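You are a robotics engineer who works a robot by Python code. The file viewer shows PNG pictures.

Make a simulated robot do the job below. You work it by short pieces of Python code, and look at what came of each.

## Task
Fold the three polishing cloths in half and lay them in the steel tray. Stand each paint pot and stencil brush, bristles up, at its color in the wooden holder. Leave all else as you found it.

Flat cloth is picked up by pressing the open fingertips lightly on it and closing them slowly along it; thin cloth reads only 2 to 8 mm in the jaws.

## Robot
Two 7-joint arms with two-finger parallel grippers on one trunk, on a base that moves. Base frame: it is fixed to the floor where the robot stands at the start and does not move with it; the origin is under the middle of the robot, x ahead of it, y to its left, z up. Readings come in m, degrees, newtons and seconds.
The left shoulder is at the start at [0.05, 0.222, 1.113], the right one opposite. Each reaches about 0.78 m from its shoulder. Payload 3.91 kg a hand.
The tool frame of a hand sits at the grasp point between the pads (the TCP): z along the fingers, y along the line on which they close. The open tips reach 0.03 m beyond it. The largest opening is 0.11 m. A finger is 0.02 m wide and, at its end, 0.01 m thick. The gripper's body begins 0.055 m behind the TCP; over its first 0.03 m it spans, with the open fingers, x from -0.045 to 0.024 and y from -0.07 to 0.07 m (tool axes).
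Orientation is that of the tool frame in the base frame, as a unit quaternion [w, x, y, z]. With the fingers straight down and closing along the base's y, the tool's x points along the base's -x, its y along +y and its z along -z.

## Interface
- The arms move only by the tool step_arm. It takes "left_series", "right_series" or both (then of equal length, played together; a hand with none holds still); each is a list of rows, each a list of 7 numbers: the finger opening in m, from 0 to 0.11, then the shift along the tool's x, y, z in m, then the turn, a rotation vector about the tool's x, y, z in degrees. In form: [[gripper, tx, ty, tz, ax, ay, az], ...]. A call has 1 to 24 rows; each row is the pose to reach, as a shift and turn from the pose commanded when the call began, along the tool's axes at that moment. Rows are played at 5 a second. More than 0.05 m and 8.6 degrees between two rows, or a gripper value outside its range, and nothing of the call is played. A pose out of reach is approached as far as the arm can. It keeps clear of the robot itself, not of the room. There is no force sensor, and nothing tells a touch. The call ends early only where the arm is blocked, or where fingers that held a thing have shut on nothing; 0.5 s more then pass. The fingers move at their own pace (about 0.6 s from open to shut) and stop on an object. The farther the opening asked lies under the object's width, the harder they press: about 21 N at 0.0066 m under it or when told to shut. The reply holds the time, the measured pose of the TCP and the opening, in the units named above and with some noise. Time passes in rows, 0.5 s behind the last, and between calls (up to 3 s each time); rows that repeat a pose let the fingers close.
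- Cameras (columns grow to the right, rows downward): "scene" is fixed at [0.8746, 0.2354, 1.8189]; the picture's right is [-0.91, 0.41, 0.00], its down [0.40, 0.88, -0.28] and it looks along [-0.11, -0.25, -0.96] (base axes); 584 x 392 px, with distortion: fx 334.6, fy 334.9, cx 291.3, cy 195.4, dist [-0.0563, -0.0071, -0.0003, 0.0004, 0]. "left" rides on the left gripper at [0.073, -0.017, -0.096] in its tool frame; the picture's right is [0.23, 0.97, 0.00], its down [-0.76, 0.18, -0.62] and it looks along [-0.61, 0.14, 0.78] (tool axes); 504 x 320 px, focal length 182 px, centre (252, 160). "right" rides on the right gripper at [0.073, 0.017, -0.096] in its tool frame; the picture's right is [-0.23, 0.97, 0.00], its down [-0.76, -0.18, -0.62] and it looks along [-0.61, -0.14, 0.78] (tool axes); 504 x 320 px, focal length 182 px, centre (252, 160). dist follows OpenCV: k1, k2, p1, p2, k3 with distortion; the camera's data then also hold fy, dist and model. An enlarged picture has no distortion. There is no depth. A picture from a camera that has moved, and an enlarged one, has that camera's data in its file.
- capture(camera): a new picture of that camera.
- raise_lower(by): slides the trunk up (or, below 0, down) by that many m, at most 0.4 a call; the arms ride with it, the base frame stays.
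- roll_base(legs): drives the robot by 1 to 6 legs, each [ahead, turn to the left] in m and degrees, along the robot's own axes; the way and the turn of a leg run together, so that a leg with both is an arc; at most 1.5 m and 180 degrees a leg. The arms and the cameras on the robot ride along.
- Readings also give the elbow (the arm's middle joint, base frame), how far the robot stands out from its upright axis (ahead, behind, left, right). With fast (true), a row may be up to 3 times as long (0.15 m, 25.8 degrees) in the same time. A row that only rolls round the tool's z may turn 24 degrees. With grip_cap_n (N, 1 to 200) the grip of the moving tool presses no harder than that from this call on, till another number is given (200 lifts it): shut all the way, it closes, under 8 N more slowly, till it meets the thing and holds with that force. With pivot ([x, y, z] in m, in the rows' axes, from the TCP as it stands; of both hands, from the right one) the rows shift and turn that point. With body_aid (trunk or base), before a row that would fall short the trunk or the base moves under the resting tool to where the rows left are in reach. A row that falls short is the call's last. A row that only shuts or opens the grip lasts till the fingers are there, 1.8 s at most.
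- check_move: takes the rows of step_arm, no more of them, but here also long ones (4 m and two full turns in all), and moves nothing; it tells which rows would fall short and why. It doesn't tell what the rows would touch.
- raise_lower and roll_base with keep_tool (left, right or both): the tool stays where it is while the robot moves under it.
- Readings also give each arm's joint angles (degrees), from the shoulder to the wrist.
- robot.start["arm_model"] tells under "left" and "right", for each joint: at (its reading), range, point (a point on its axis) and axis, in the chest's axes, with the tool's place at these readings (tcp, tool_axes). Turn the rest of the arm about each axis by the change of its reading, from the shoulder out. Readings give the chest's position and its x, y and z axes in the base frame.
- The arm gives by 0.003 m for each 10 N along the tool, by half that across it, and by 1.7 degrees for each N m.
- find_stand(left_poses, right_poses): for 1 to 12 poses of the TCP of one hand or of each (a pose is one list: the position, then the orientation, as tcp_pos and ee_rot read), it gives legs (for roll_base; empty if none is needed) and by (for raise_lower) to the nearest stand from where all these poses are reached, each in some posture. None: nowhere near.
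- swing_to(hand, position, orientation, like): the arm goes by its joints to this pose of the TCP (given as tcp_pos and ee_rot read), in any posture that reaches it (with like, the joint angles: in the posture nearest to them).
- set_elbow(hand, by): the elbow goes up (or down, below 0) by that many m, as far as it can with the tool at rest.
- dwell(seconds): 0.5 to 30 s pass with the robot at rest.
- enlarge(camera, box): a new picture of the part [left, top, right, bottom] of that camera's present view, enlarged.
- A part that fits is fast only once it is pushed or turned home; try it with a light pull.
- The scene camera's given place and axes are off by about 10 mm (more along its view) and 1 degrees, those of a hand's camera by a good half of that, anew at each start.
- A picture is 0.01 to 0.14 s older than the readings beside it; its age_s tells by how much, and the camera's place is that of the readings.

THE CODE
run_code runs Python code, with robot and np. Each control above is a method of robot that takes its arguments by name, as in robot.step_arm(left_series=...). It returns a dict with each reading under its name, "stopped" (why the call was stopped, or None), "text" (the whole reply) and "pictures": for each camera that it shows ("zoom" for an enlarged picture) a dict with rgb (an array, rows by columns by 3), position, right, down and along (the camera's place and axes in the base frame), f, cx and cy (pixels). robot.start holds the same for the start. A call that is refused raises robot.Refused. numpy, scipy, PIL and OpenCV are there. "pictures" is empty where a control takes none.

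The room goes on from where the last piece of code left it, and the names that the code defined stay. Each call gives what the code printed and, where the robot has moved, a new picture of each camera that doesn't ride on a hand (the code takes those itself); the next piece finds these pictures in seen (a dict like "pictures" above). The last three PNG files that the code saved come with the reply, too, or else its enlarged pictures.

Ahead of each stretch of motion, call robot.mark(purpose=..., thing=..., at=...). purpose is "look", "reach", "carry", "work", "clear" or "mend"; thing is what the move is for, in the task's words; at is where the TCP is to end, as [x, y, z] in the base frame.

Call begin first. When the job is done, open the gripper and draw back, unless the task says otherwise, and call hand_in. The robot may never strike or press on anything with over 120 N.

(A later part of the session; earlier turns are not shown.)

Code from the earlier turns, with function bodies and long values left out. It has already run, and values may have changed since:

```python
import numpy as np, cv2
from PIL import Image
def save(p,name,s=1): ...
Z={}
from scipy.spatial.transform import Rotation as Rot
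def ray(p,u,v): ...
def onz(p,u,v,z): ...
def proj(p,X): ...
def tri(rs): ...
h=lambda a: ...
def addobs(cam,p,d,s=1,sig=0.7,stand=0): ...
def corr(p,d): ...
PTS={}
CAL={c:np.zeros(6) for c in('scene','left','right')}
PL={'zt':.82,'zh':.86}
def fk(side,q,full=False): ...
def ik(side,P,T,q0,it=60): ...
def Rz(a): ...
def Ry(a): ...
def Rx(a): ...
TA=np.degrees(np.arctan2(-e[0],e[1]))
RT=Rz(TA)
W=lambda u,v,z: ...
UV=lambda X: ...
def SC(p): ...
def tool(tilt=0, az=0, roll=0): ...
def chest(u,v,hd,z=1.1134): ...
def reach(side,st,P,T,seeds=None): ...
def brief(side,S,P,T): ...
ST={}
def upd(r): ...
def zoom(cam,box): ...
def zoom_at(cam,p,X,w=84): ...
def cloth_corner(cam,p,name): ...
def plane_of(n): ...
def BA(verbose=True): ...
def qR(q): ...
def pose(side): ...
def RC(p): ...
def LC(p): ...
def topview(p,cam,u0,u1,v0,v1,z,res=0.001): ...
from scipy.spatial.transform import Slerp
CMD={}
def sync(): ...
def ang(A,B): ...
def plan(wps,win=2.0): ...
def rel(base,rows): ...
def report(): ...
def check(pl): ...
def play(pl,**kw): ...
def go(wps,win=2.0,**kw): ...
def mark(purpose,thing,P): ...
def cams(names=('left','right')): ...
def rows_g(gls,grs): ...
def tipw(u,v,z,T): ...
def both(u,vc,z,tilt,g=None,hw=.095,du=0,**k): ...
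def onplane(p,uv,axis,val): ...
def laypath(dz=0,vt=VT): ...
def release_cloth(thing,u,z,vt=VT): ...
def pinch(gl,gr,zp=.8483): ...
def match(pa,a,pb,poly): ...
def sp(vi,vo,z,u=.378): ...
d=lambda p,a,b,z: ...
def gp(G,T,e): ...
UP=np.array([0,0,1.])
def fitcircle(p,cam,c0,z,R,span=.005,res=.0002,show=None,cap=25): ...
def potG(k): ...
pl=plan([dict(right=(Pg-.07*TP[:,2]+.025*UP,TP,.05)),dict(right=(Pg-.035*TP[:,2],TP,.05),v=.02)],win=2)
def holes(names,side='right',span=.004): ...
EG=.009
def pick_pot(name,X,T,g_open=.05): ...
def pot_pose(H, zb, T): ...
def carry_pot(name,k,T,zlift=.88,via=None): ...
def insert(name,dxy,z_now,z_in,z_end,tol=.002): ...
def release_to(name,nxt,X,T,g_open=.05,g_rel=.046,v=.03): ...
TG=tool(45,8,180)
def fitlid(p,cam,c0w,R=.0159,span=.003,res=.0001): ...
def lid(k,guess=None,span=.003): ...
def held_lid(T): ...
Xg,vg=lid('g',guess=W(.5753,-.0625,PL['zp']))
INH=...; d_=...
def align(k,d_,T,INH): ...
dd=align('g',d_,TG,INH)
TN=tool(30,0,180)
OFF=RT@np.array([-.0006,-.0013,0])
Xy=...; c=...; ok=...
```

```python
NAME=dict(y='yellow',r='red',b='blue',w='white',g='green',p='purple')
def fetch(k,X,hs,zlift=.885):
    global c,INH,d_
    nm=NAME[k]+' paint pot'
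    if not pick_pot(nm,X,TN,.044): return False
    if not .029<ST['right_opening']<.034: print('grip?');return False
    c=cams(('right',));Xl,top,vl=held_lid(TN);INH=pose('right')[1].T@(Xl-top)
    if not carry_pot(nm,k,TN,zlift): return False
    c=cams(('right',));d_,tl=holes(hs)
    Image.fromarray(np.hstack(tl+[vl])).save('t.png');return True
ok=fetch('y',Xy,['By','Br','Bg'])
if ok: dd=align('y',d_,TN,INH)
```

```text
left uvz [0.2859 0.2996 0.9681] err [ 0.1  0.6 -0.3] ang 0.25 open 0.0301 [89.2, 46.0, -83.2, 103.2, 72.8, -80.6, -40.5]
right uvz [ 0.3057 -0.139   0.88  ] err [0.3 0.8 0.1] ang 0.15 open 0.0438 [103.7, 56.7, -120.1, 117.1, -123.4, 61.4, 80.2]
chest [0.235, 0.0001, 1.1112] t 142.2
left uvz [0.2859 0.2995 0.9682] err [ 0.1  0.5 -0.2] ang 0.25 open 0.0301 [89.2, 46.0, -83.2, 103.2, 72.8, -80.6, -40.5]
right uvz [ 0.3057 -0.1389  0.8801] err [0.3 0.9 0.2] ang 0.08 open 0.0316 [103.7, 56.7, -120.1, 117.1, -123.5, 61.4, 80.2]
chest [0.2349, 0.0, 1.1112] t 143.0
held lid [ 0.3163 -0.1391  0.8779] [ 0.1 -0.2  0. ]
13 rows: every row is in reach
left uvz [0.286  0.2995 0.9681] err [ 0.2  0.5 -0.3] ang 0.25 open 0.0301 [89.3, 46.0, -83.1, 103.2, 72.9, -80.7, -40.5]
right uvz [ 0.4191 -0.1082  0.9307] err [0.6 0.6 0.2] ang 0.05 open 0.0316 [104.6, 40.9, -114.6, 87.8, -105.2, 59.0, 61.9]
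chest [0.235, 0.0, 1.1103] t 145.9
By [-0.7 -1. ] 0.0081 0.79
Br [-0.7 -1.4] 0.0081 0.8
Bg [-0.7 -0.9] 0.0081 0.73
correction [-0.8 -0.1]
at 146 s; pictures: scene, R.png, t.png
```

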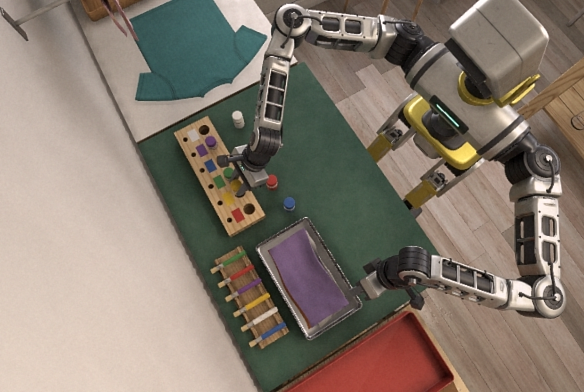

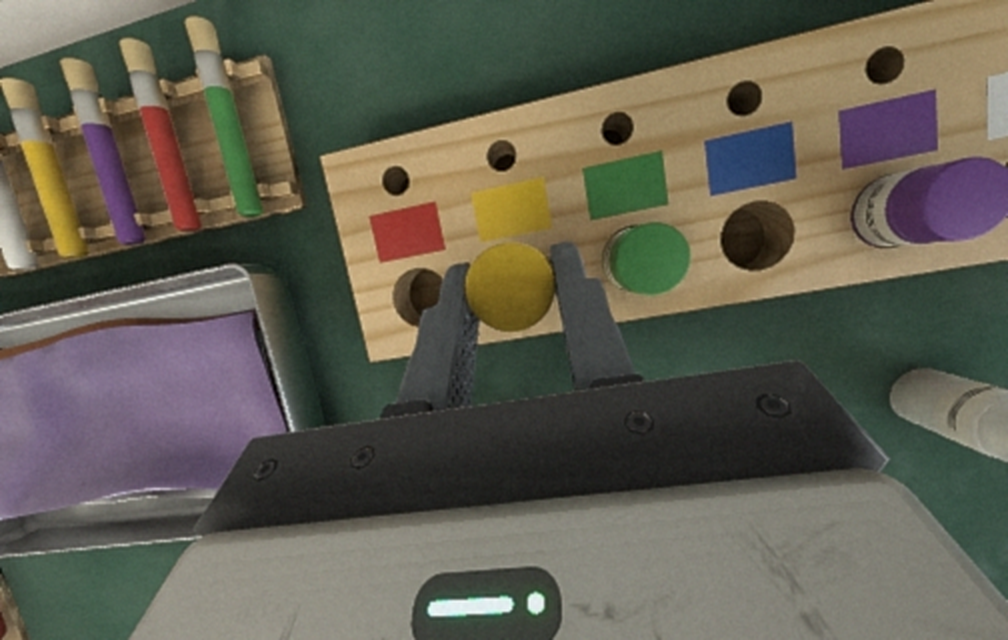

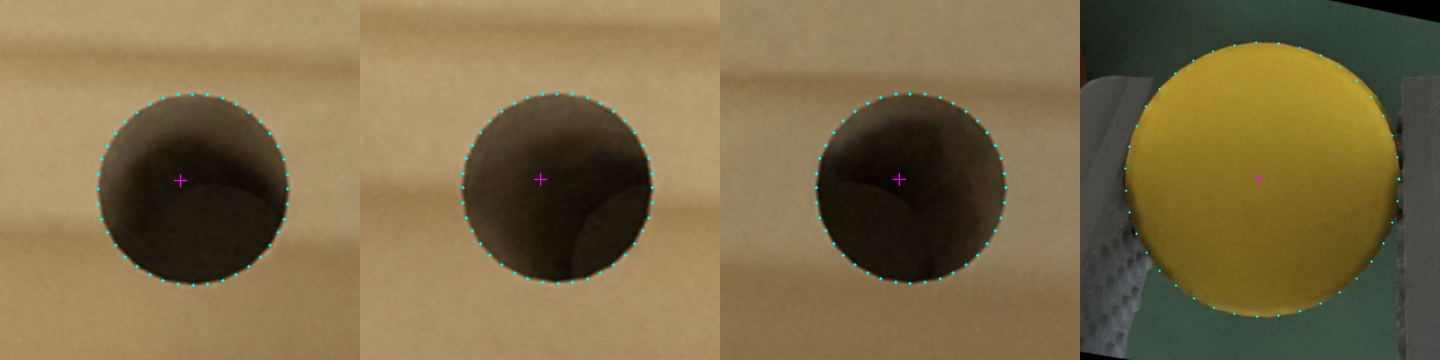

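```python
def seat_and_next(k,nk):
    global c
    dd=align(k,d_,TN,INH)
    if np.abs(dd).max()>.003: return None
    if not insert(NAME[k]+' paint pot',dd,.868,.849,.828): return None
    if not release_to(NAME[k]+' paint pot',NAME[nk]+' paint pot',PTS['T'+nk]+OFF,TN,g_open=.044,g_rel=.044): return None
    c=cams(('right',));X,v=lid(nk);Image.fromarray(v).save('t.png')
    if np.linalg.norm(X-PTS['T'+nk]-OFF)>.002: print('lid off');return None
    return X
X=seat_and_next('y','r')
if X is not None:
    ok=fetch('r',X,['Br','By','Bg'])
    if ok: dd=align('r',d_,TN,INH)
```

```text
correction [-0.8 -0.1]
left uvz [0.286  0.2995 0.9681] err [ 0.2  0.5 -0.3] ang 0.25 open 0.0301 [89.3, 46.0, -83.1, 103.2, 72.9, -80.7, -40.5]
right uvz [ 0.4182 -0.1085  0.9119] err [0.4 0.5 0.4] ang 0.19 open 0.0316 [102.5, 40.8, -115.1, 87.8, -107.3, 57.3, 63.4]
chest [0.235, 0.0, 1.1103] t 147.2
left uvz [0.286  0.2995 0.9681] err [ 0.2  0.5 -0.3] ang 0.25 open 0.0301 [89.3, 46.0, -83.1, 103.2, 72.9, -80.7, -40.5]
right uvz [ 0.4184 -0.1084  0.8909] err [0.6 0.5 0.4] ang 0.19 open 0.0316 [100.1, 40.3, -115.6, 87.1, -109.5, 55.5, 64.8]
chest [0.235, 0.0, 1.1103] t 148.3
left uvz [0.2859 0.2995 0.9681] err [ 0.1  0.5 -0.3] ang 0.25 open 0.0301 [89.2, 46.0, -83.2, 103.2, 72.8, -80.6, -40.5]
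right uvz [ 0.4077 -0.1083  0.9587] err [-0.   0.6  0.9] ang 0.05 open 0.0437 [107.7, 42.6, -113.4, 91.2, -103.8, 62.4, 61.9]
chest [0.2349, 0.0, 1.1114] t 150.4
8 rows: every row is in reach
left uvz [0.2859 0.2995 0.9682] err [ 0.1  0.5 -0.2] ang 0.25 open 0.0301 [89.2, 46.0, -83.2, 103.2, 72.8, -80.6, -40.5]
right uvz [ 0.2962 -0.0868  0.9511] err [-0.2  0.5  0.2] ang 0.21 open 0.0437 [112.3, 48.9, -115.6, 118.8, -111.9, 69.8, 83.0]
chest [0.235, 0.0, 1.1112] t 152.2
lid r [ 0.3299 -0.0865  0.8777] [0.5 0.8 0. ]
left uvz [0.2859 0.2995 0.9682] err [ 0.1  0.5 -0.2] ang 0.25 open 0.0301 [89.2, 46.0, -83.2, 103.2, 72.8, -80.6, -40.5]
right uvz [ 0.3195 -0.086   0.8798] err [ 0.1  0.5 -0.1] ang 0.15 open 0.0437 [103.1, 45.3, -119.5, 111.8, -121.3, 62.2, 86.1]
chest [0.2349, 0.0, 1.1114] t 154.3
left uvz [0.2859 0.2995 0.9682] err [ 0.1  0.5 -0.2] ang 0.25 open 0.0301 [89.2, 46.0, -83.2, 103.2, 72.8, -80.6, -40.5]
right uvz [ 0.3194 -0.0861  0.88  ] err [0.1 0.4 0.1] ang 0.15 open 0.0316 [103.1, 45.3, -119.5, 111.8, -121.3, 62.2, 86.1]
chest [0.2349, 0.0, 1.1114] t 155.0
held lid [ 0.3301 -0.0864  0.8778] [ 0.2 -0.3  0. ]
13 rows: every row is in reach
left uvz [0.286  0.2995 0.9681] err [ 0.2  0.5 -0.3] ang 0.25 open 0.0301 [89.2, 46.0, -83.2, 103.2, 72.8, -80.6, -40.5]
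right uvz [ 0.4187 -0.0478  0.9303] err [ 0.   1.1 -0.2] ang 0.15 open 0.0316 [103.6, 31.6, -113.8, 84.3, -105.0, 60.7, 67.6]
chest [0.235, 0.0001, 1.1109] t 157.9
Br [-0.9 -1.2] 0.0081 0.76
By [-0.9 -0.9] 0.0081 0.74
Bg [-0.9 -0.8] 0.0081 0.74
correction [-0.4 -0.3]
at 158 s; pictures: scene, R.png, t.png
```

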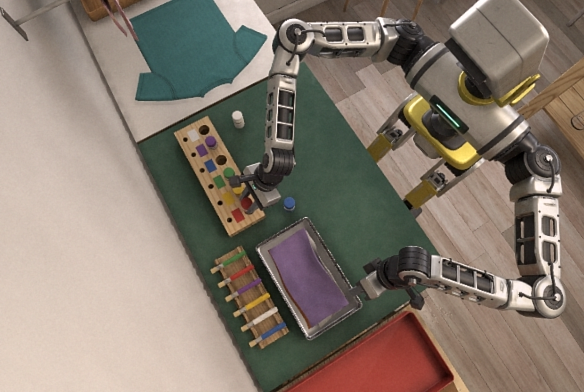

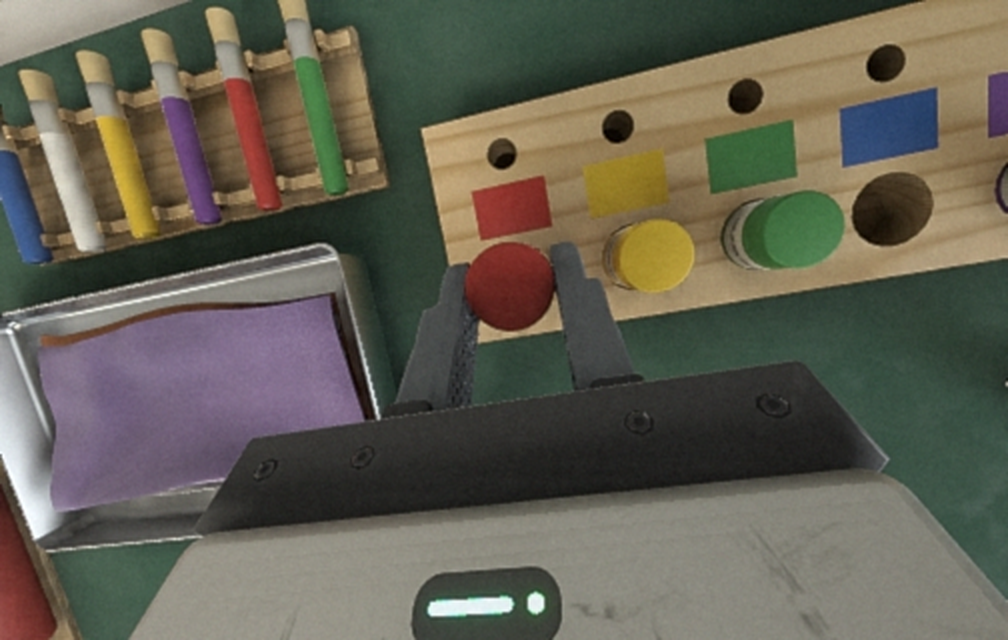

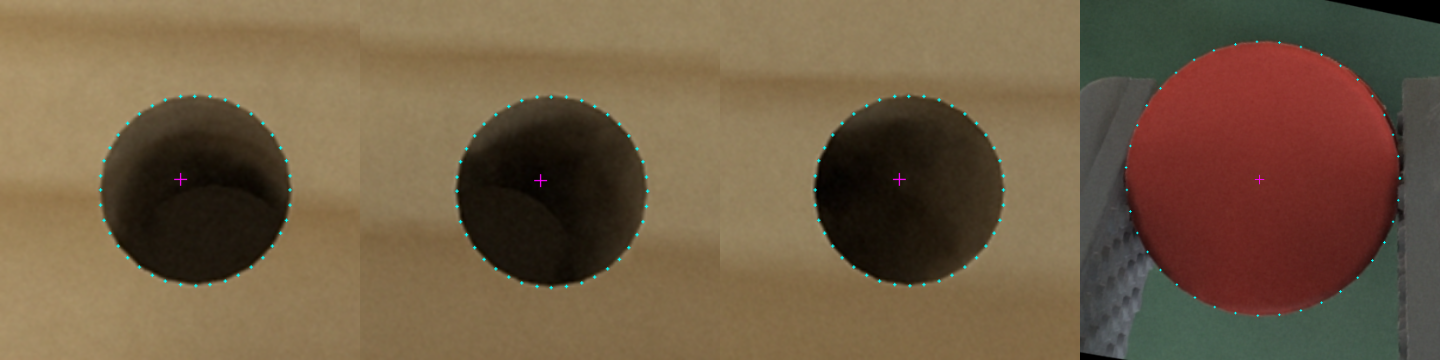

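```python
Z['r1']=zoom('right',[0,0,200,135])
X=seat_and_next('r','b')
if X is not None:
    ok=fetch('b',X,['Bb','Bp','Bg'],zlift=.908)
    if ok: dd=align('b',d_,TN,INH)
```

```text
correction [-0.4 -0.3]
left uvz [0.286  0.2995 0.9681] err [ 0.2  0.5 -0.3] ang 0.25 open 0.0301 [89.2, 46.0, -83.2, 103.2, 72.8, -80.6, -40.5]
right uvz [ 0.4182 -0.049   0.9114] err [ 0.   0.1 -0.1] ang 0.19 open 0.0316 [101.6, 31.6, -114.5, 84.2, -107.0, 59.1, 68.9]
chest [0.235, 0.0, 1.1109] t 159.3
left uvz [0.286  0.2995 0.9681] err [ 0.2  0.5 -0.3] ang 0.25 open 0.0301 [89.2, 46.0, -83.2, 103.2, 72.8, -80.6, -40.5]
right uvz [ 0.4187 -0.0491  0.8908] err [0.5 0.  0.3] ang 0.19 open 0.0316 [99.3, 31.1, -115.1, 83.4, -109.1, 57.4, 70.2]
chest [0.235, 0.0, 1.1109] t 160.5
left uvz [0.2859 0.2995 0.9682] err [ 0.1  0.5 -0.2] ang 0.25 open 0.0301 [89.3, 46.0, -83.1, 103.2, 72.9, -80.7, -40.5]
right uvz [ 0.4077 -0.0482  0.9578] err [-0.5  0.9 -0. ] ang 0.19 open 0.0438 [107.1, 33.1, -113.0, 87.6, -103.2, 63.7, 67.7]
chest [0.235, -0.0, 1.1106] t 162.6
9 rows: every row is in reach
left uvz [0.2859 0.2995 0.9681] err [ 0.1  0.5 -0.3] ang 0.25 open 0.0301 [89.1, 46.0, -83.2, 103.2, 72.7, -80.5, -40.5]
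right uvz [0.2871 0.0005 0.9507] err [0.2 0.6 0.1] ang 0.21 open 0.0438 [110.5, 31.9, -112.9, 113.3, -109.7, 72.4, 94.0]
chest [0.235, 0.0, 1.112] t 164.6
lid b [0.3205 0.0005 0.8775] [0.6 0.7 0. ]
left uvz [0.286  0.2995 0.9682] err [ 0.2  0.5 -0.2] ang 0.25 open 0.0301 [89.2, 46.0, -83.2, 103.2, 72.8, -80.6, -40.5]
right uvz [0.3101 0.001  0.8793] err [ 0.1  0.4 -0.4] ang 0.19 open 0.0438 [102.0, 29.1, -117.7, 106.6, -118.6, 65.8, 95.8]
chest [0.235, 0.0, 1.1115] t 166.7
left uvz [0.2859 0.2995 0.9682] err [ 0.1  0.5 -0.2] ang 0.25 open 0.0301 [89.2, 46.0, -83.2, 103.2, 72.8, -80.6, -40.5]
right uvz [0.3101 0.001  0.8799] err [0.1 0.4 0.2] ang 0.19 open 0.0316 [102.0, 29.1, -117.7, 106.6, -118.5, 65.9, 95.8]
chest [0.2349, 0.0, 1.1115] t 167.4
held lid [0.3206 0.0008 0.8777] [ 0.  -0.1  0. ]
23 rows: every row is in reach
left uvz [0.286  0.2995 0.9681] err [ 0.2  0.5 -0.3] ang 0.25 open 0.0301 [89.3, 46.0, -83.1, 103.2, 72.9, -80.7, -40.5]
right uvz [ 0.4178 -0.2284  0.9309] err [-0.1  0.7  0.4] ang 0.19 open 0.0316 [106.8, 56.7, -116.9, 88.1, -101.6, 54.7, 45.3]
chest [0.235, -0.0, 1.1106] t 172.4
Bb [-1.1 -0.8] 0.0081 0.73
Bp [-1.  -0.5] 0.0081 0.74
Bg [-1.1 -1. ] 0.0081 0.76
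correction [-0.4  0. ]
at 172 s; pictures: scene, R.png, t.png
```

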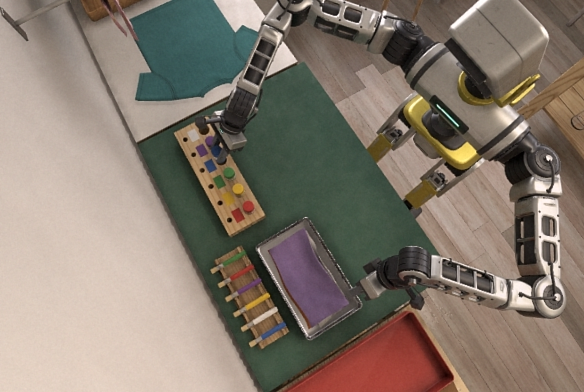

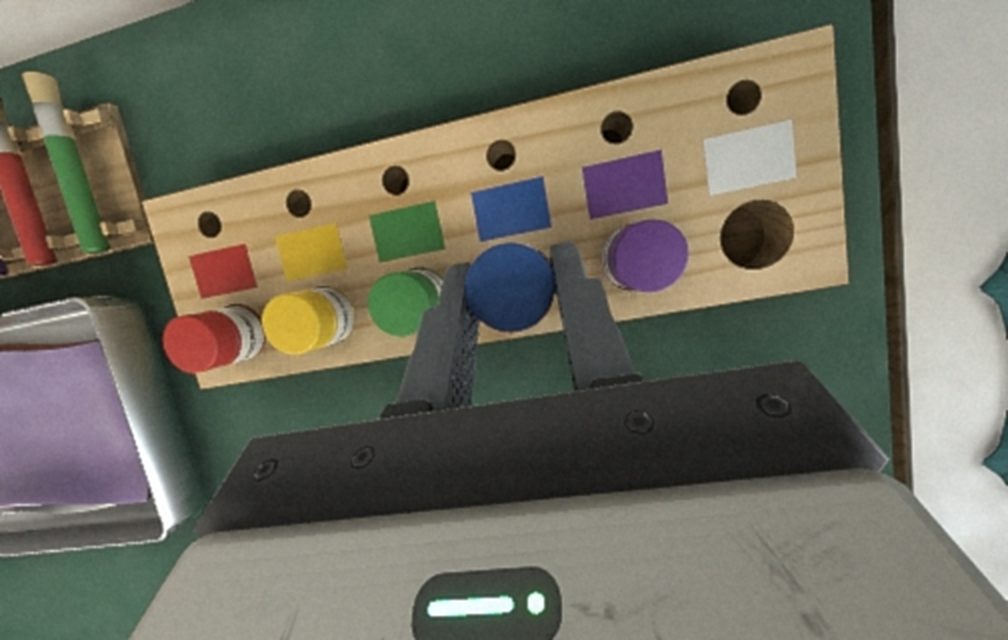

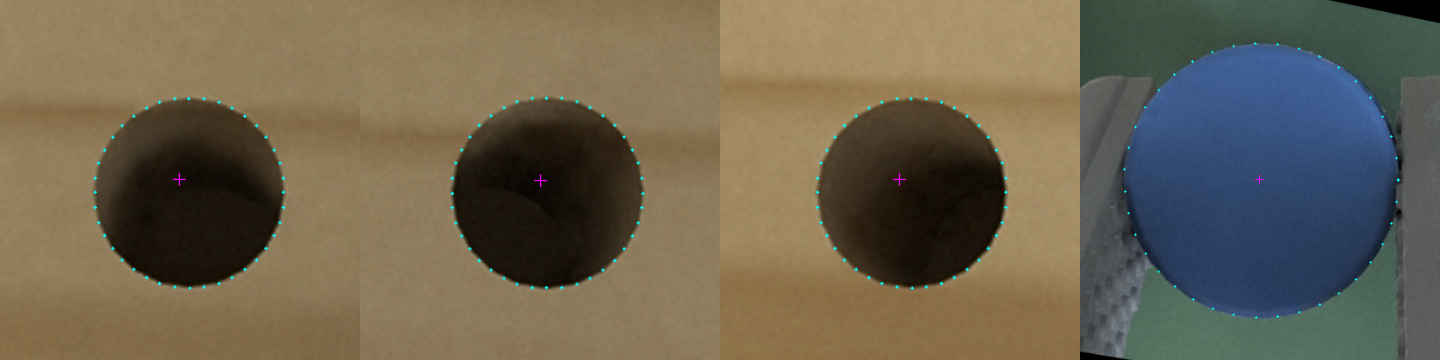

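```python
X=seat_and_next('b','w')
if X is not None:
    ok=fetch('w',X,['Bw','Bp','Bb'],zlift=.882)
    if ok: dd=align('w',d_,TN,INH)
```

```text
correction [-0.4  0. ]
left uvz [0.286  0.2995 0.9681] err [ 0.2  0.5 -0.3] ang 0.25 open 0.0301 [89.3, 46.0, -83.1, 103.2, 72.9, -80.7, -40.5]
right uvz [ 0.4182 -0.2285  0.9122] err [0.6 0.5 0.7] ang 0.19 open 0.0316 [104.5, 56.4, -117.3, 87.7, -103.2, 52.5, 46.4]
chest [0.235, -0.0, 1.1106] t 173.6
left uvz [0.286  0.2995 0.9681] err [ 0.2  0.5 -0.3] ang 0.25 open 0.0301 [89.3, 46.0, -83.1, 103.2, 72.9, -80.7, -40.5]
right uvz [ 0.4181 -0.2287  0.8902] err [ 0.5  0.3 -0.3] ang 0.19 open 0.0316 [101.8, 55.9, -117.7, 87.1, -105.1, 50.0, 47.9]
chest [0.235, -0.0, 1.1106] t 174.8
left uvz [0.2859 0.2995 0.9681] err [ 0.1  0.5 -0.3] ang 0.25 open 0.0301 [89.1, 46.0, -83.2, 103.2, 72.8, -80.5, -40.5]
right uvz [ 0.4077 -0.2286  0.9585] err [0.1 0.5 0.7] ang 0.13 open 0.0437 [110.2, 58.6, -115.9, 91.2, -100.7, 58.6, 44.9]
chest [0.235, 0.0, 1.1119] t 177.0
10 rows: every row is in reach
left uvz [0.2859 0.2995 0.9682] err [ 0.1  0.5 -0.2] ang 0.25 open 0.0301 [89.1, 46.0, -83.2, 103.2, 72.7, -80.5, -40.5]
right uvz [ 0.2832 -0.3281  0.9513] err [0.3 0.5 0.5] ang 0.19 open 0.0437 [114.7, 91.8, -113.4, 114.9, -106.7, 66.2, 34.7]
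chest [0.235, 0.0, 1.1119] t 179.2
lid w [ 0.3156 -0.3276  0.8776] [-0.3  1.   0. ]
left uvz [0.2859 0.2995 0.9682] err [ 0.1  0.5 -0.2] ang 0.25 open 0.0301 [89.1, 46.0, -83.2, 103.2, 72.7, -80.5, -40.5]
right uvz [ 0.3054 -0.3265  0.8797] err [ 0.3  1.1 -0.1] ang 0.19 open 0.0437 [105.0, 85.7, -118.9, 108.6, -112.8, 51.8, 39.9]
chest [0.2349, 0.0, 1.1119] t 181.3
left uvz [0.2859 0.2995 0.9682] err [ 0.1  0.5 -0.2] ang 0.25 open 0.0301 [89.1, 46.0, -83.2, 103.2, 72.7, -80.5, -40.5]
right uvz [ 0.3052 -0.327   0.8799] err [0.1 0.6 0.1] ang 0.19 open 0.0316 [105.0, 85.8, -118.9, 108.6, -112.7, 51.9, 39.8]
chest [0.235, 0.0, 1.1119] t 182.0
held lid [ 0.3162 -0.3271  0.8777] [ 0.5 -0.1  0. ]
12 rows: every row is in reach
left uvz [0.286  0.2995 0.9682] err [ 0.2  0.5 -0.2] ang 0.25 open 0.0301 [89.2, 46.0, -83.2, 103.2, 72.8, -80.6, -40.5]
right uvz [ 0.4182 -0.3485  0.9306] err [0.8 0.7 0.1] ang 0.19 open 0.0316 [105.2, 67.1, -114.7, 78.0, -92.7, 52.5, 21.6]
chest [0.235, 0.0, 1.1112] t 184.7
Bw [-1.2 -0.1] 0.0081 0.78
Bp [-1.3 -0.4] 0.0081 0.76
Bb [-1.4 -0.7] 0.0081 0.8
correction [-1.8  0.4]
at 185 s; pictures: scene, R.png, t.png
```

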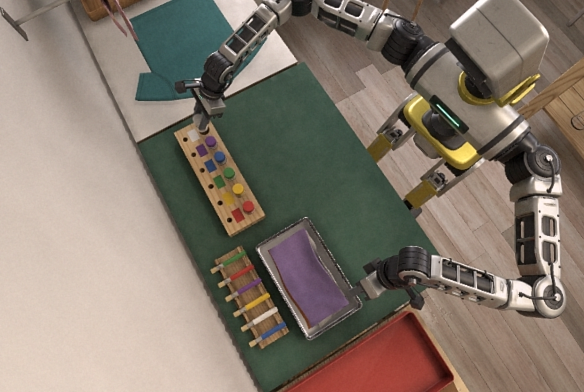

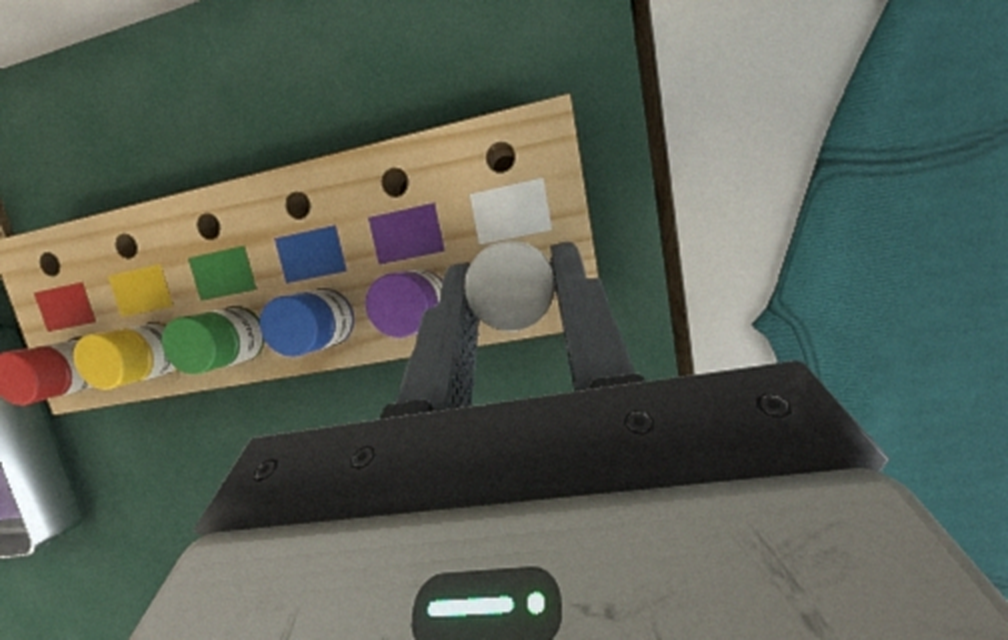

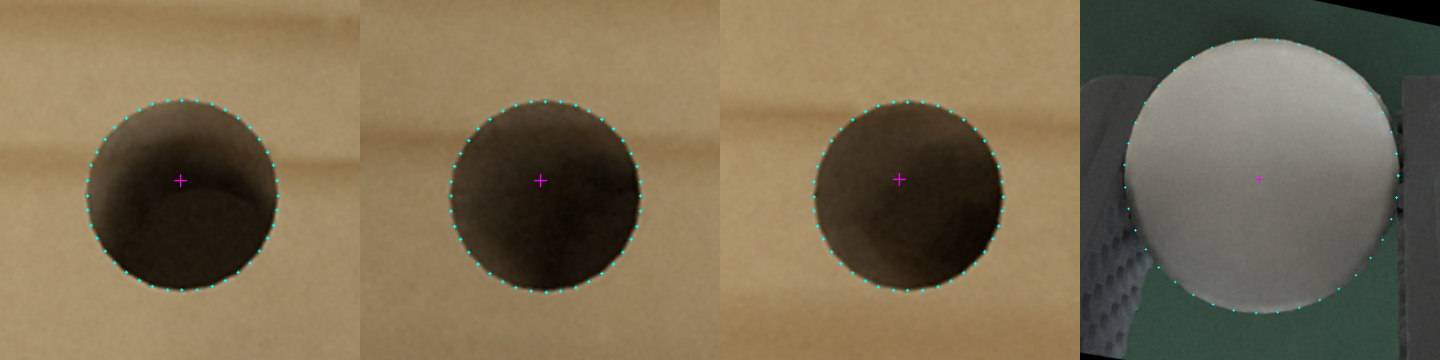

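```python
ok=insert('white paint pot',(-.0016,.0006),.868,.849,.828)
if ok: release_to('white paint pot',None,None,TN,g_rel=.044)
c=cams(('right',));save(zoom('scene',[165,110,285,245]),'za.png',2)
# brush axes from a rectified top view
im,us,vs=topview(Z['dc'],'scene',.485,.63,.02,.32,.8397,.00025)
im2,_,_=topview(Z['r1'],'right',.485,.63,.02,.32,.8397,.00025)
Image.fromarray(np.vstack([im,im2])).save('t.png')
```

```text
left uvz [0.286  0.2995 0.9681] err [ 0.2  0.5 -0.3] ang 0.25 open 0.0301 [89.2, 46.0, -83.2, 103.2, 72.8, -80.6, -40.5]
right uvz [ 0.4162 -0.3483  0.9117] err [0.4 0.4 0.2] ang 0.19 open 0.0316 [103.0, 67.2, -115.1, 78.3, -93.7, 49.9, 22.5]
chest [0.235, 0.0, 1.1112] t 186.1
left uvz [0.286  0.2995 0.9681] err [ 0.2  0.5 -0.3] ang 0.25 open 0.0301 [89.2, 46.0, -83.2, 103.2, 72.8, -80.6, -40.5]
right uvz [ 0.4162 -0.3488  0.8902] err [ 0.4 -0.1 -0.3] ang 0.19 open 0.0316 [100.1, 66.6, -115.5, 77.5, -94.1, 46.9, 23.1]
chest [0.235, 0.0, 1.1112] t 187.1
left uvz [0.2859 0.2995 0.9682] err [ 0.1  0.5 -0.2] ang 0.25 open 0.0301 [89.3, 46.0, -83.1, 103.2, 72.9, -80.7, -40.5]
right uvz [ 0.406  -0.3482  0.9582] err [0.2 0.5 0.4] ang 0.13 open 0.0438 [110.6, 69.4, -115.6, 81.7, -93.0, 56.8, 22.3]
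chest [0.235, 0.0, 1.1107] t 189.2
at 189 s; pictures: scene, R.png, za.png, t.png
```

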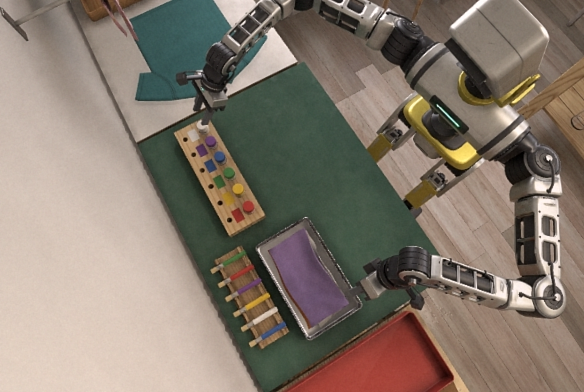

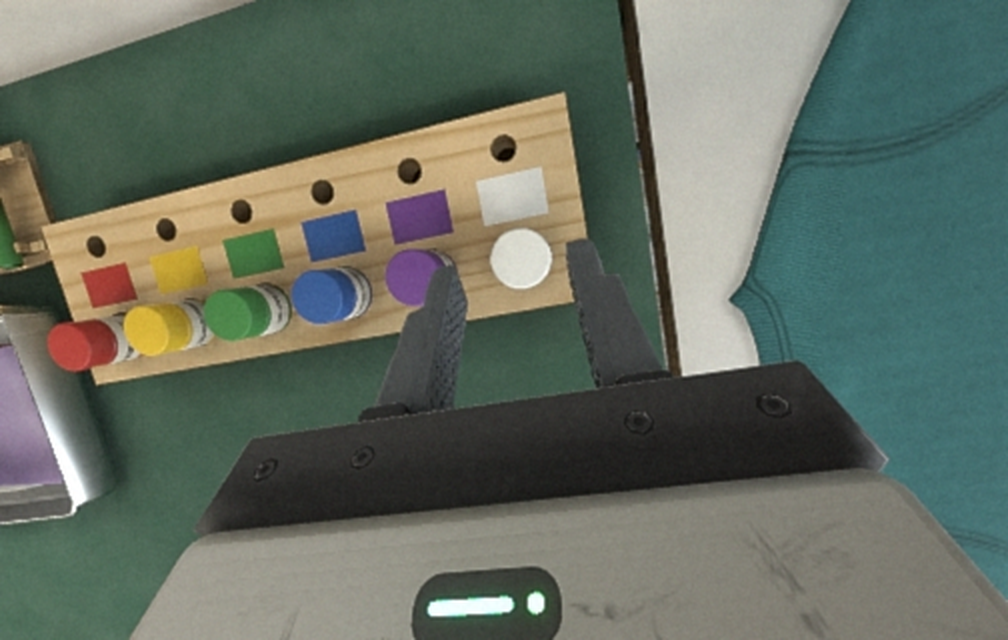

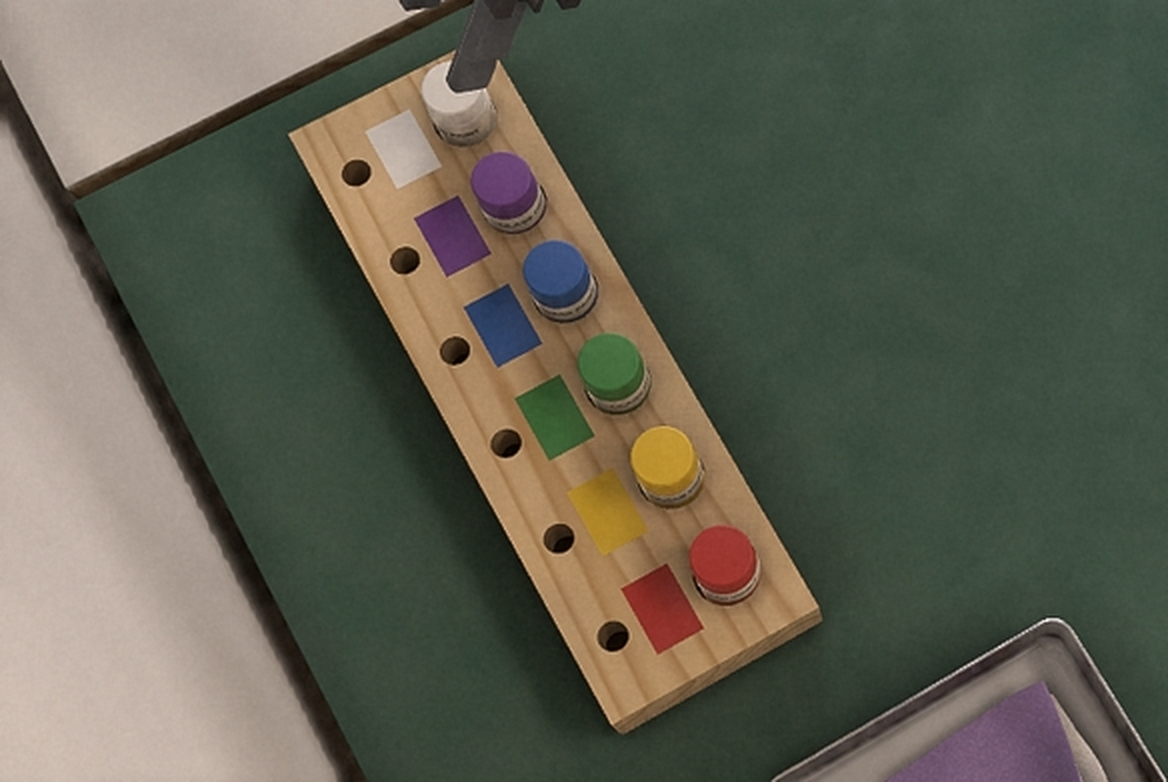

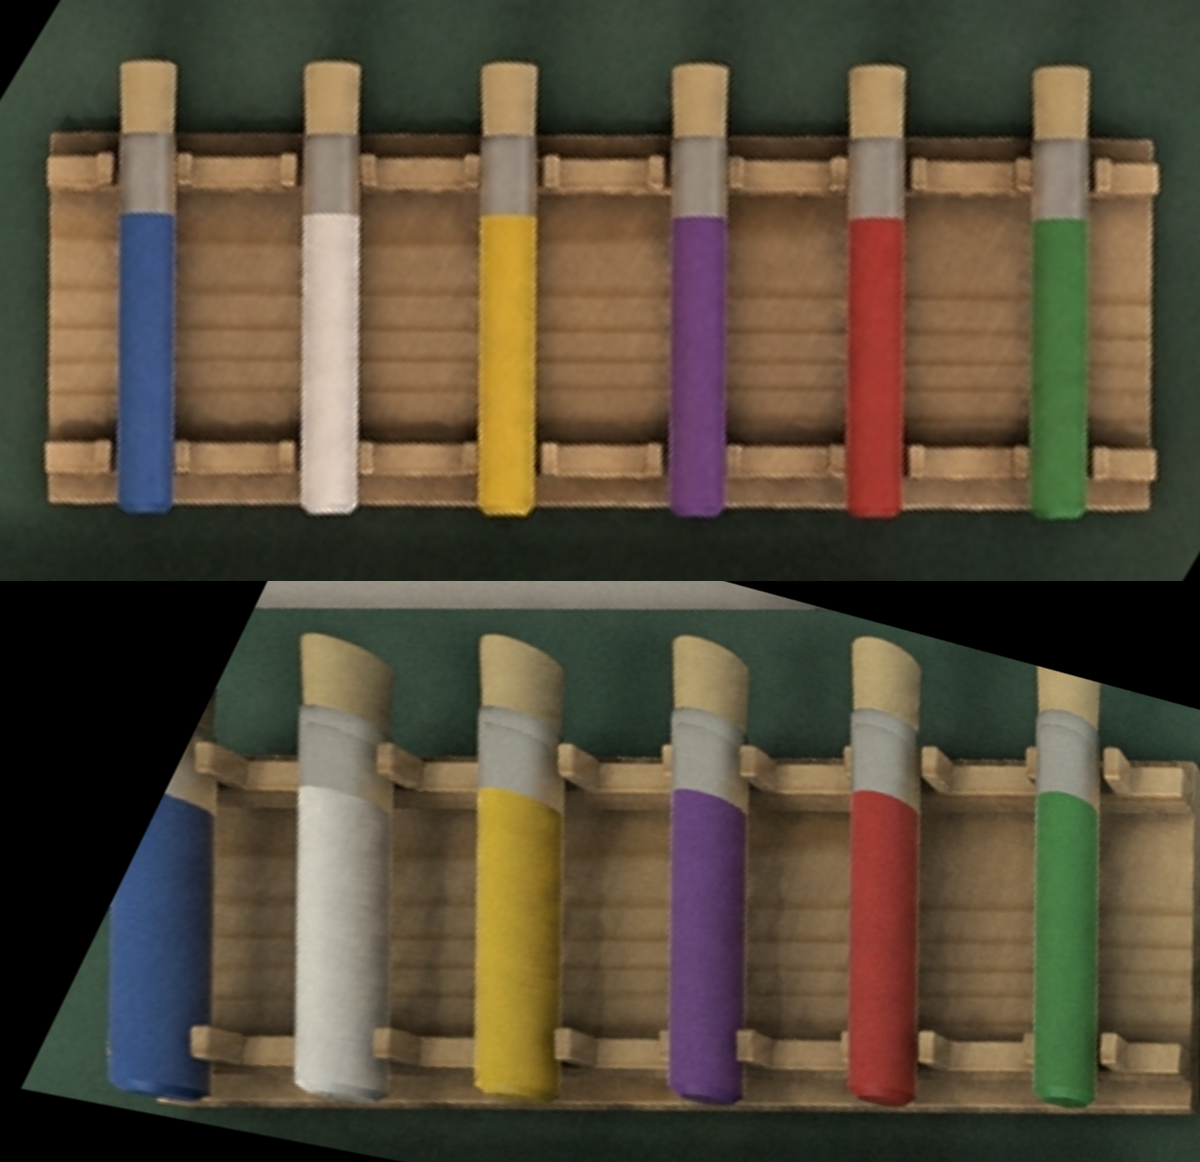

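```python
BV=dict(b=.2834,w=.2375,y=.1933,p=.1455,r=.101,g=.055);BU=dict(b=.5015,w=.5013,y=.501,p=.501,r=.5005,g=.5003);BZ=.839
SL,SR,EL,ER=.039,.078,.007,.009
TL=tool(45,-.4,180);AX0=RT@Rz(-.4)@[1,0,0]
def left_pick(k,dv=0,du=0,dz=0): return gp(W(BU[k]+du,BV[k]+dv,BZ+dz)+SL*AX0,TL,EL)
def minrot(a,b):
    k=np.cross(a,b);n=np.linalg.norm(k);return Rot.from_rotvec(k/n*np.arctan2(n,a@b)).as_matrix()
TR=tool(45,0,180)
def handover(a,Gr,sl=0,sr=0):
    a=RT@(np.array(a)/np.linalg.norm(a));Gr=W(*Gr)
    Tl=Rot.from_rotvec(a*np.radians(sl)).as_matrix()@minrot(AX0,a)@TL;Tr=Rot.from_rotvec(a*np.radians(sr)).as_matrix()@minrot(UP,a)@TR
    return (gp(Gr-(SR-SL)*a,Tl,EL),Tl),(gp(Gr,Tr,ER),Tr),a
b=UV(ST['chest position'])
def follow(side,S,q,poses,n=8):
    cpos,R=S;out=[]
    for (P0,T0_),(P1,T1_) in zip(poses[:-1],poses[1:]):
        sl=Slerp([0,1],Rot.from_matrix([T0_,T1_]))
        for t in np.linspace(0,1,n+1)[1:]:
            q,e=ik(side,R.T@(P0*(1-t)+P1*t-cpos),R.T@sl(t).as_matrix(),q,100)
        out.append((q.round(0),round(e,4)))
    return out,q
for hd in (-8,):
    S=chest(b[0],b[1],hd,b[2])
    qL=np.array([85,20,-80,50,70,-45,-120.]);qR=np.array([100,35,-115,60,-110,40,40.])
    for k in 'gb':
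        q,e=ik('left',S[1].T@(left_pick(k)-S[0]),S[1].T@TL,qL,200);print('pick',k,q.round(0),e)
    for k in 'wr':
        for z in (.9085,.99):
            P=gp(np.r_[PTS['B'+k][:2],z],TR,ER);q,e=ik('right',S[1].T@(P-S[0]),S[1].T@TR,qR,200);print('place',k,q.round(0),e)
    for a,Gr,sl,sr in (((.55,-.45,.7),(.40,0,1.0),0,0),((.55,-.45,.7),(.38,-.02,1.0),0,0),((.45,-.6,.66),(.39,-.02,1.0),0,0),((.6,-.3,.74),(.37,-.02,1.0),0,0),((.45,-.6,.66),(.39,-.02,1.0),20,0),((.45,-.6,.66),(.39,-.02,1.0),-20,0)):
        hl,hr,aw=handover(a,Gr,sl,sr)
        print(a,Gr,'rotL %.0f rotR %.0f'%(ang(hl[1],TL),ang(hr[1],TR)),'closing axes %.0f'%np.degrees(np.arccos(abs(hl[1][:,1]@hr[1][:,1]))),'zL',(RT.T@hl[1][:,2]).round(2),'zR',(RT.T@hr[1][:,2]).round(2))
        q0,_=ik('left',S[1].T@(left_pick('y')-S[0]),S[1].T@TL,qL,200);print('   L',follow('left',S,q0,[(left_pick('y'),TL),hl])[0])
        P=gp(np.r_[PTS['Bg'][:2],.99],TR,ER);q0,_=ik('right',S[1].T@(P-S[0]),S[1].T@TR,qR,200);print('   R',follow('right',S,q0,[(P,TR),hr])[0])
```

```text
pick g [  80.    7.  -97.   41.   50.  -48. -118.] 4.965467301857737e-05
pick b [  77.   40.  -92.   60.   55.  -40. -134.] 9.098450682075508e-06
place w [  90.   31. -105.   44.  -84.   35.    8.] 9.937468009248683e-05
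place w [  99.   31. -104.   45.  -83.   43.    7.] 7.098541684894651e-05
place r [  93.    1. -110.   49. -112.   45.   58.] 4.975272725852706e-05
place r [ 101.    1. -107.   50. -105.   52.   52.] 2.8193658834215725e-05
(0.55, -0.45, 0.7) (0.4, 0, 1.0) rotL 56 rotR 45 closing axes 23 zL [ 0.89 -0.47  0.01] zR [ 0.19  0.42 -0.89]
   L [(array([ 70.,  38., -94., 110., -28., -55., -89.]), np.float64(0.0))]
   R [(array([ 99.,   5., -91.,  45., -68.,  73.,  42.]), np.float64(0.0))]
(0.55, -0.45, 0.7) (0.38, -0.02, 1.0) rotL 56 rotR 45 closing axes 23 zL [ 0.89 -0.47  0.01] zR [ 0.19  0.42 -0.89]
   L [(array([ 71.,  35., -96., 112., -28., -60., -90.]), np.float64(0.0))]
   R [(array([100.,  12., -92.,  57., -68.,  71.,  46.]), np.float64(0.0))]
(0.45, -0.6, 0.66) (0.39, -0.02, 1.0) rotL 63 rotR 49 closing axes 32 zL [ 0.78 -0.62 -0.03] zR [ 0.3   0.54 -0.79]
   L [(array([ 69.,  41., -90., 109., -27., -39., -96.]), np.float64(0.0001))]
   R [(array([ 97.,  19., -90.,  65., -69.,  59.,  50.]), np.float64(0.0))]
(0.6, -0.3, 0.74) (0.37, -0.02, 1.0) rotL 53 rotR 42 closing axes 15 zL [ 0.95 -0.31  0.06] zR [ 0.14  0.29 -0.95]
   L [(array([  72.,   27., -101.,  111.,  -28.,  -78.,  -85.]), np.float64(0.0))]
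   R [(array([102.,   7., -95.,  53., -70.,  78.,  44.]), np.float64(0.0))]
(0.45, -0.6, 0.66) (0.39, -0.02, 1.0) rotL 66 rotR 49 closing axes 12 zL [ 0.9  -0.43  0.07] zR [ 0.3   0.54 -0.79]
   L [(array([  77.,   33., -104.,  108.,  -30.,  -64., -100.]), np.float64(0.0))]
   R [(array([ 97.,  19., -90.,  65., -69.,  59.,  50.]), np.float64(0.0))]
(0.45, -0.6, 0.66) (0.39, -0.02, 1.0) rotL 66 rotR 49 closing axes 52 zL [ 0.61 -0.79 -0.06] zR [ 0.3   0.54 -0.79]
   L [(array([  60.,   44.,  -74.,  103.,  -10.,  -12., -103.]), np.float64(0.0001))]
   R [(array([ 97.,  19., -90.,  65., -69.,  59.,  50.]), np.float64(0.0))]
at 189 s; pictures: none, as the robot has not moved
```

```python
mark('reach','white stencil brush',left_pick('w'))
r=upd(robot.roll_base(legs=[[0,-16]],keep_tool='both'))
report();sync()
hd=np.degrees(np.arctan2(ST['chest axes'][0][1],ST['chest axes'][0][0]))-TA;print('heading',hd,UV(ST['chest position']))
HL,HR,HA=handover((.55,-.45,.7),(.38,-.02,1.0))
RPRE=HR[0]-.075*HR[1][:,2]
def left_pre(k): return left_pick(k)-.04*TL[:,2]+.035*UP
pl=plan([dict(left=(left_pre('w')+.02*UP,TL,.028),right=(RPRE,HR[1],.036),v=.03),dict(left=(left_pre('w'),TL,.028),v=.012)],win=2)
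r=check(pl)
r=check({'left':pl['left']+[(left_pick('w'),TL,.028)],'right':pl['right']+[(HR[0],HR[1],.036)]})
```

```text
Traceback (most recent call last):
  File "code83", line 4, in <module>
    report();sync()
    ~~~~~~^^
  File "code22", line 29, in report
    P,T=pose(s);print(s,'uvz',UV(P),'err',(RT.T@(P-CMD[s][0])*1000).round(1),'ang %.2f'%ang(T,CMD[s][1]),'open',ST[s+'_opening'],ST[s+'_joint angles'])
        ~~~~^^^
  File "code16", line 3, in pose
    def pose(side): return np.array(ST[side+'_tcp_pos']),qR(ST[side+'_ee_rot'])
                                                         ~~^^^^^^^^^^^^^^^^^^^^
TypeError: 'numpy.ndarray' object is not callable
at 192 s; pictures: scene
```

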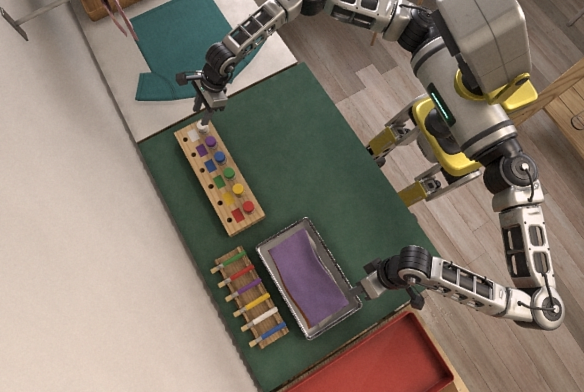

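```python
def qR(q): return Rot.from_quat([q[1],q[2],q[3],q[0]]).as_matrix()
report();sync()
hd=np.degrees(np.arctan2(ST['chest axes'][0][1],ST['chest axes'][0][0]))-TA;print('heading',hd,UV(ST['chest position']))
HL,HR,HA=handover((.55,-.45,.7),(.38,-.02,1.0))
RPRE=HR[0]-.075*HR[1][:,2]
def left_pre(k): return left_pick(k)-.04*TL[:,2]+.035*UP
pl=plan([dict(left=(left_pre('w')+.025*UP,TL,.028),right=(RPRE,HR[1],.036),v=.03),dict(left=(left_pre('w'),TL,.028),v=.012)],win=2)
r=check(pl)
r=check({'left':pl['left']+[(left_pick('w'),TL,.028)],'right':pl['right']+[(HR[0],HR[1],.036)]})
print(UV(RPRE),UV(left_pre('w')))
```

```text
left uvz [0.2858 0.2994 0.9681] err [-0.   0.4 -0.3] ang 0.25 open 0.0301 [86.7, 72.4, -80.1, 118.5, 72.9, -82.1, -35.9]
right uvz [ 0.4065 -0.3481  0.9582] err [0.8 0.6 0.4] ang 0.19 open 0.0438 [101.7, 39.8, -110.4, 62.0, -83.3, 53.8, 14.7]
chest [0.235, -0.0001, 1.1111] t 192.4
heading -7.898022801128932 [-0.2022  0.046   1.1111]
16 rows: every row is in reach
17 rows: every row is in reach
[ 0.3617 -0.0605  1.0851] [0.4958 0.2375 0.9185]
at 192 s; pictures: scene
```

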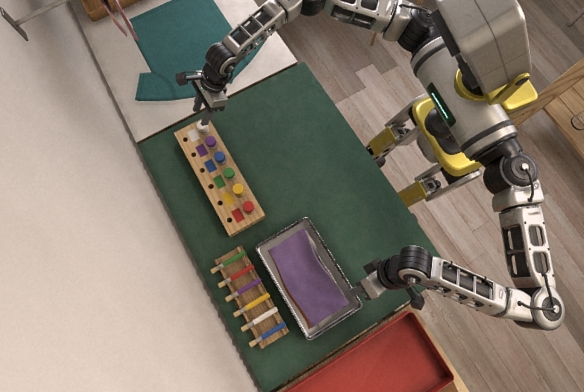

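```python
play(pl);c=cams()
def brush_top(k,side='left',zb=None):
    zb=BZ if zb is None else zb
    z=zoom_at(side,c[side],W(.555,BV[k],zb),190)
    im,us,vs=topview(z,side,.49,.625,BV[k]-.06,BV[k]+.06,zb,.00025)
    im=im.copy();x=int(round(.06/.00025))
    for kk in BV:
        for du,sg in ((0,-1),(0,1)):
            p0=UV(W(BU[kk],BV[kk]+sg*.00685,zb));p1=UV(W(BU[kk],BV[kk]+sg*.00685,zb)+.113*AX0)
            f=lambda p:(int(round((vs[0]-p[1])/.00025)),int(round((us[0]-p[0])/.00025)))
            for t in np.linspace(0,1,20): cv2.circle(im,f(p0*(1-t)+p1*t),1,(0,255,255),-1)
    return im
Image.fromarray(brush_top('w')).resize((960,1080)).save('t.png')
```

```text
left uvz [0.4962 0.2379 0.9186] err [0.4 0.3 0.1] ang 0.21 open 0.0271 [85.8, 42.4, -94.3, 75.3, 52.7, -51.2, -124.1]
right uvz [ 0.3615 -0.06    1.0848] err [-0.2  0.5 -0.3] ang 0.39 open 0.0378 [109.6, 16.8, -97.3, 59.2, -59.0, 74.6, 44.7]
chest [0.2349, 0.0, 1.1112] t 195.9
at 196 s; pictures: scene, L.png, R.png, t.png
```

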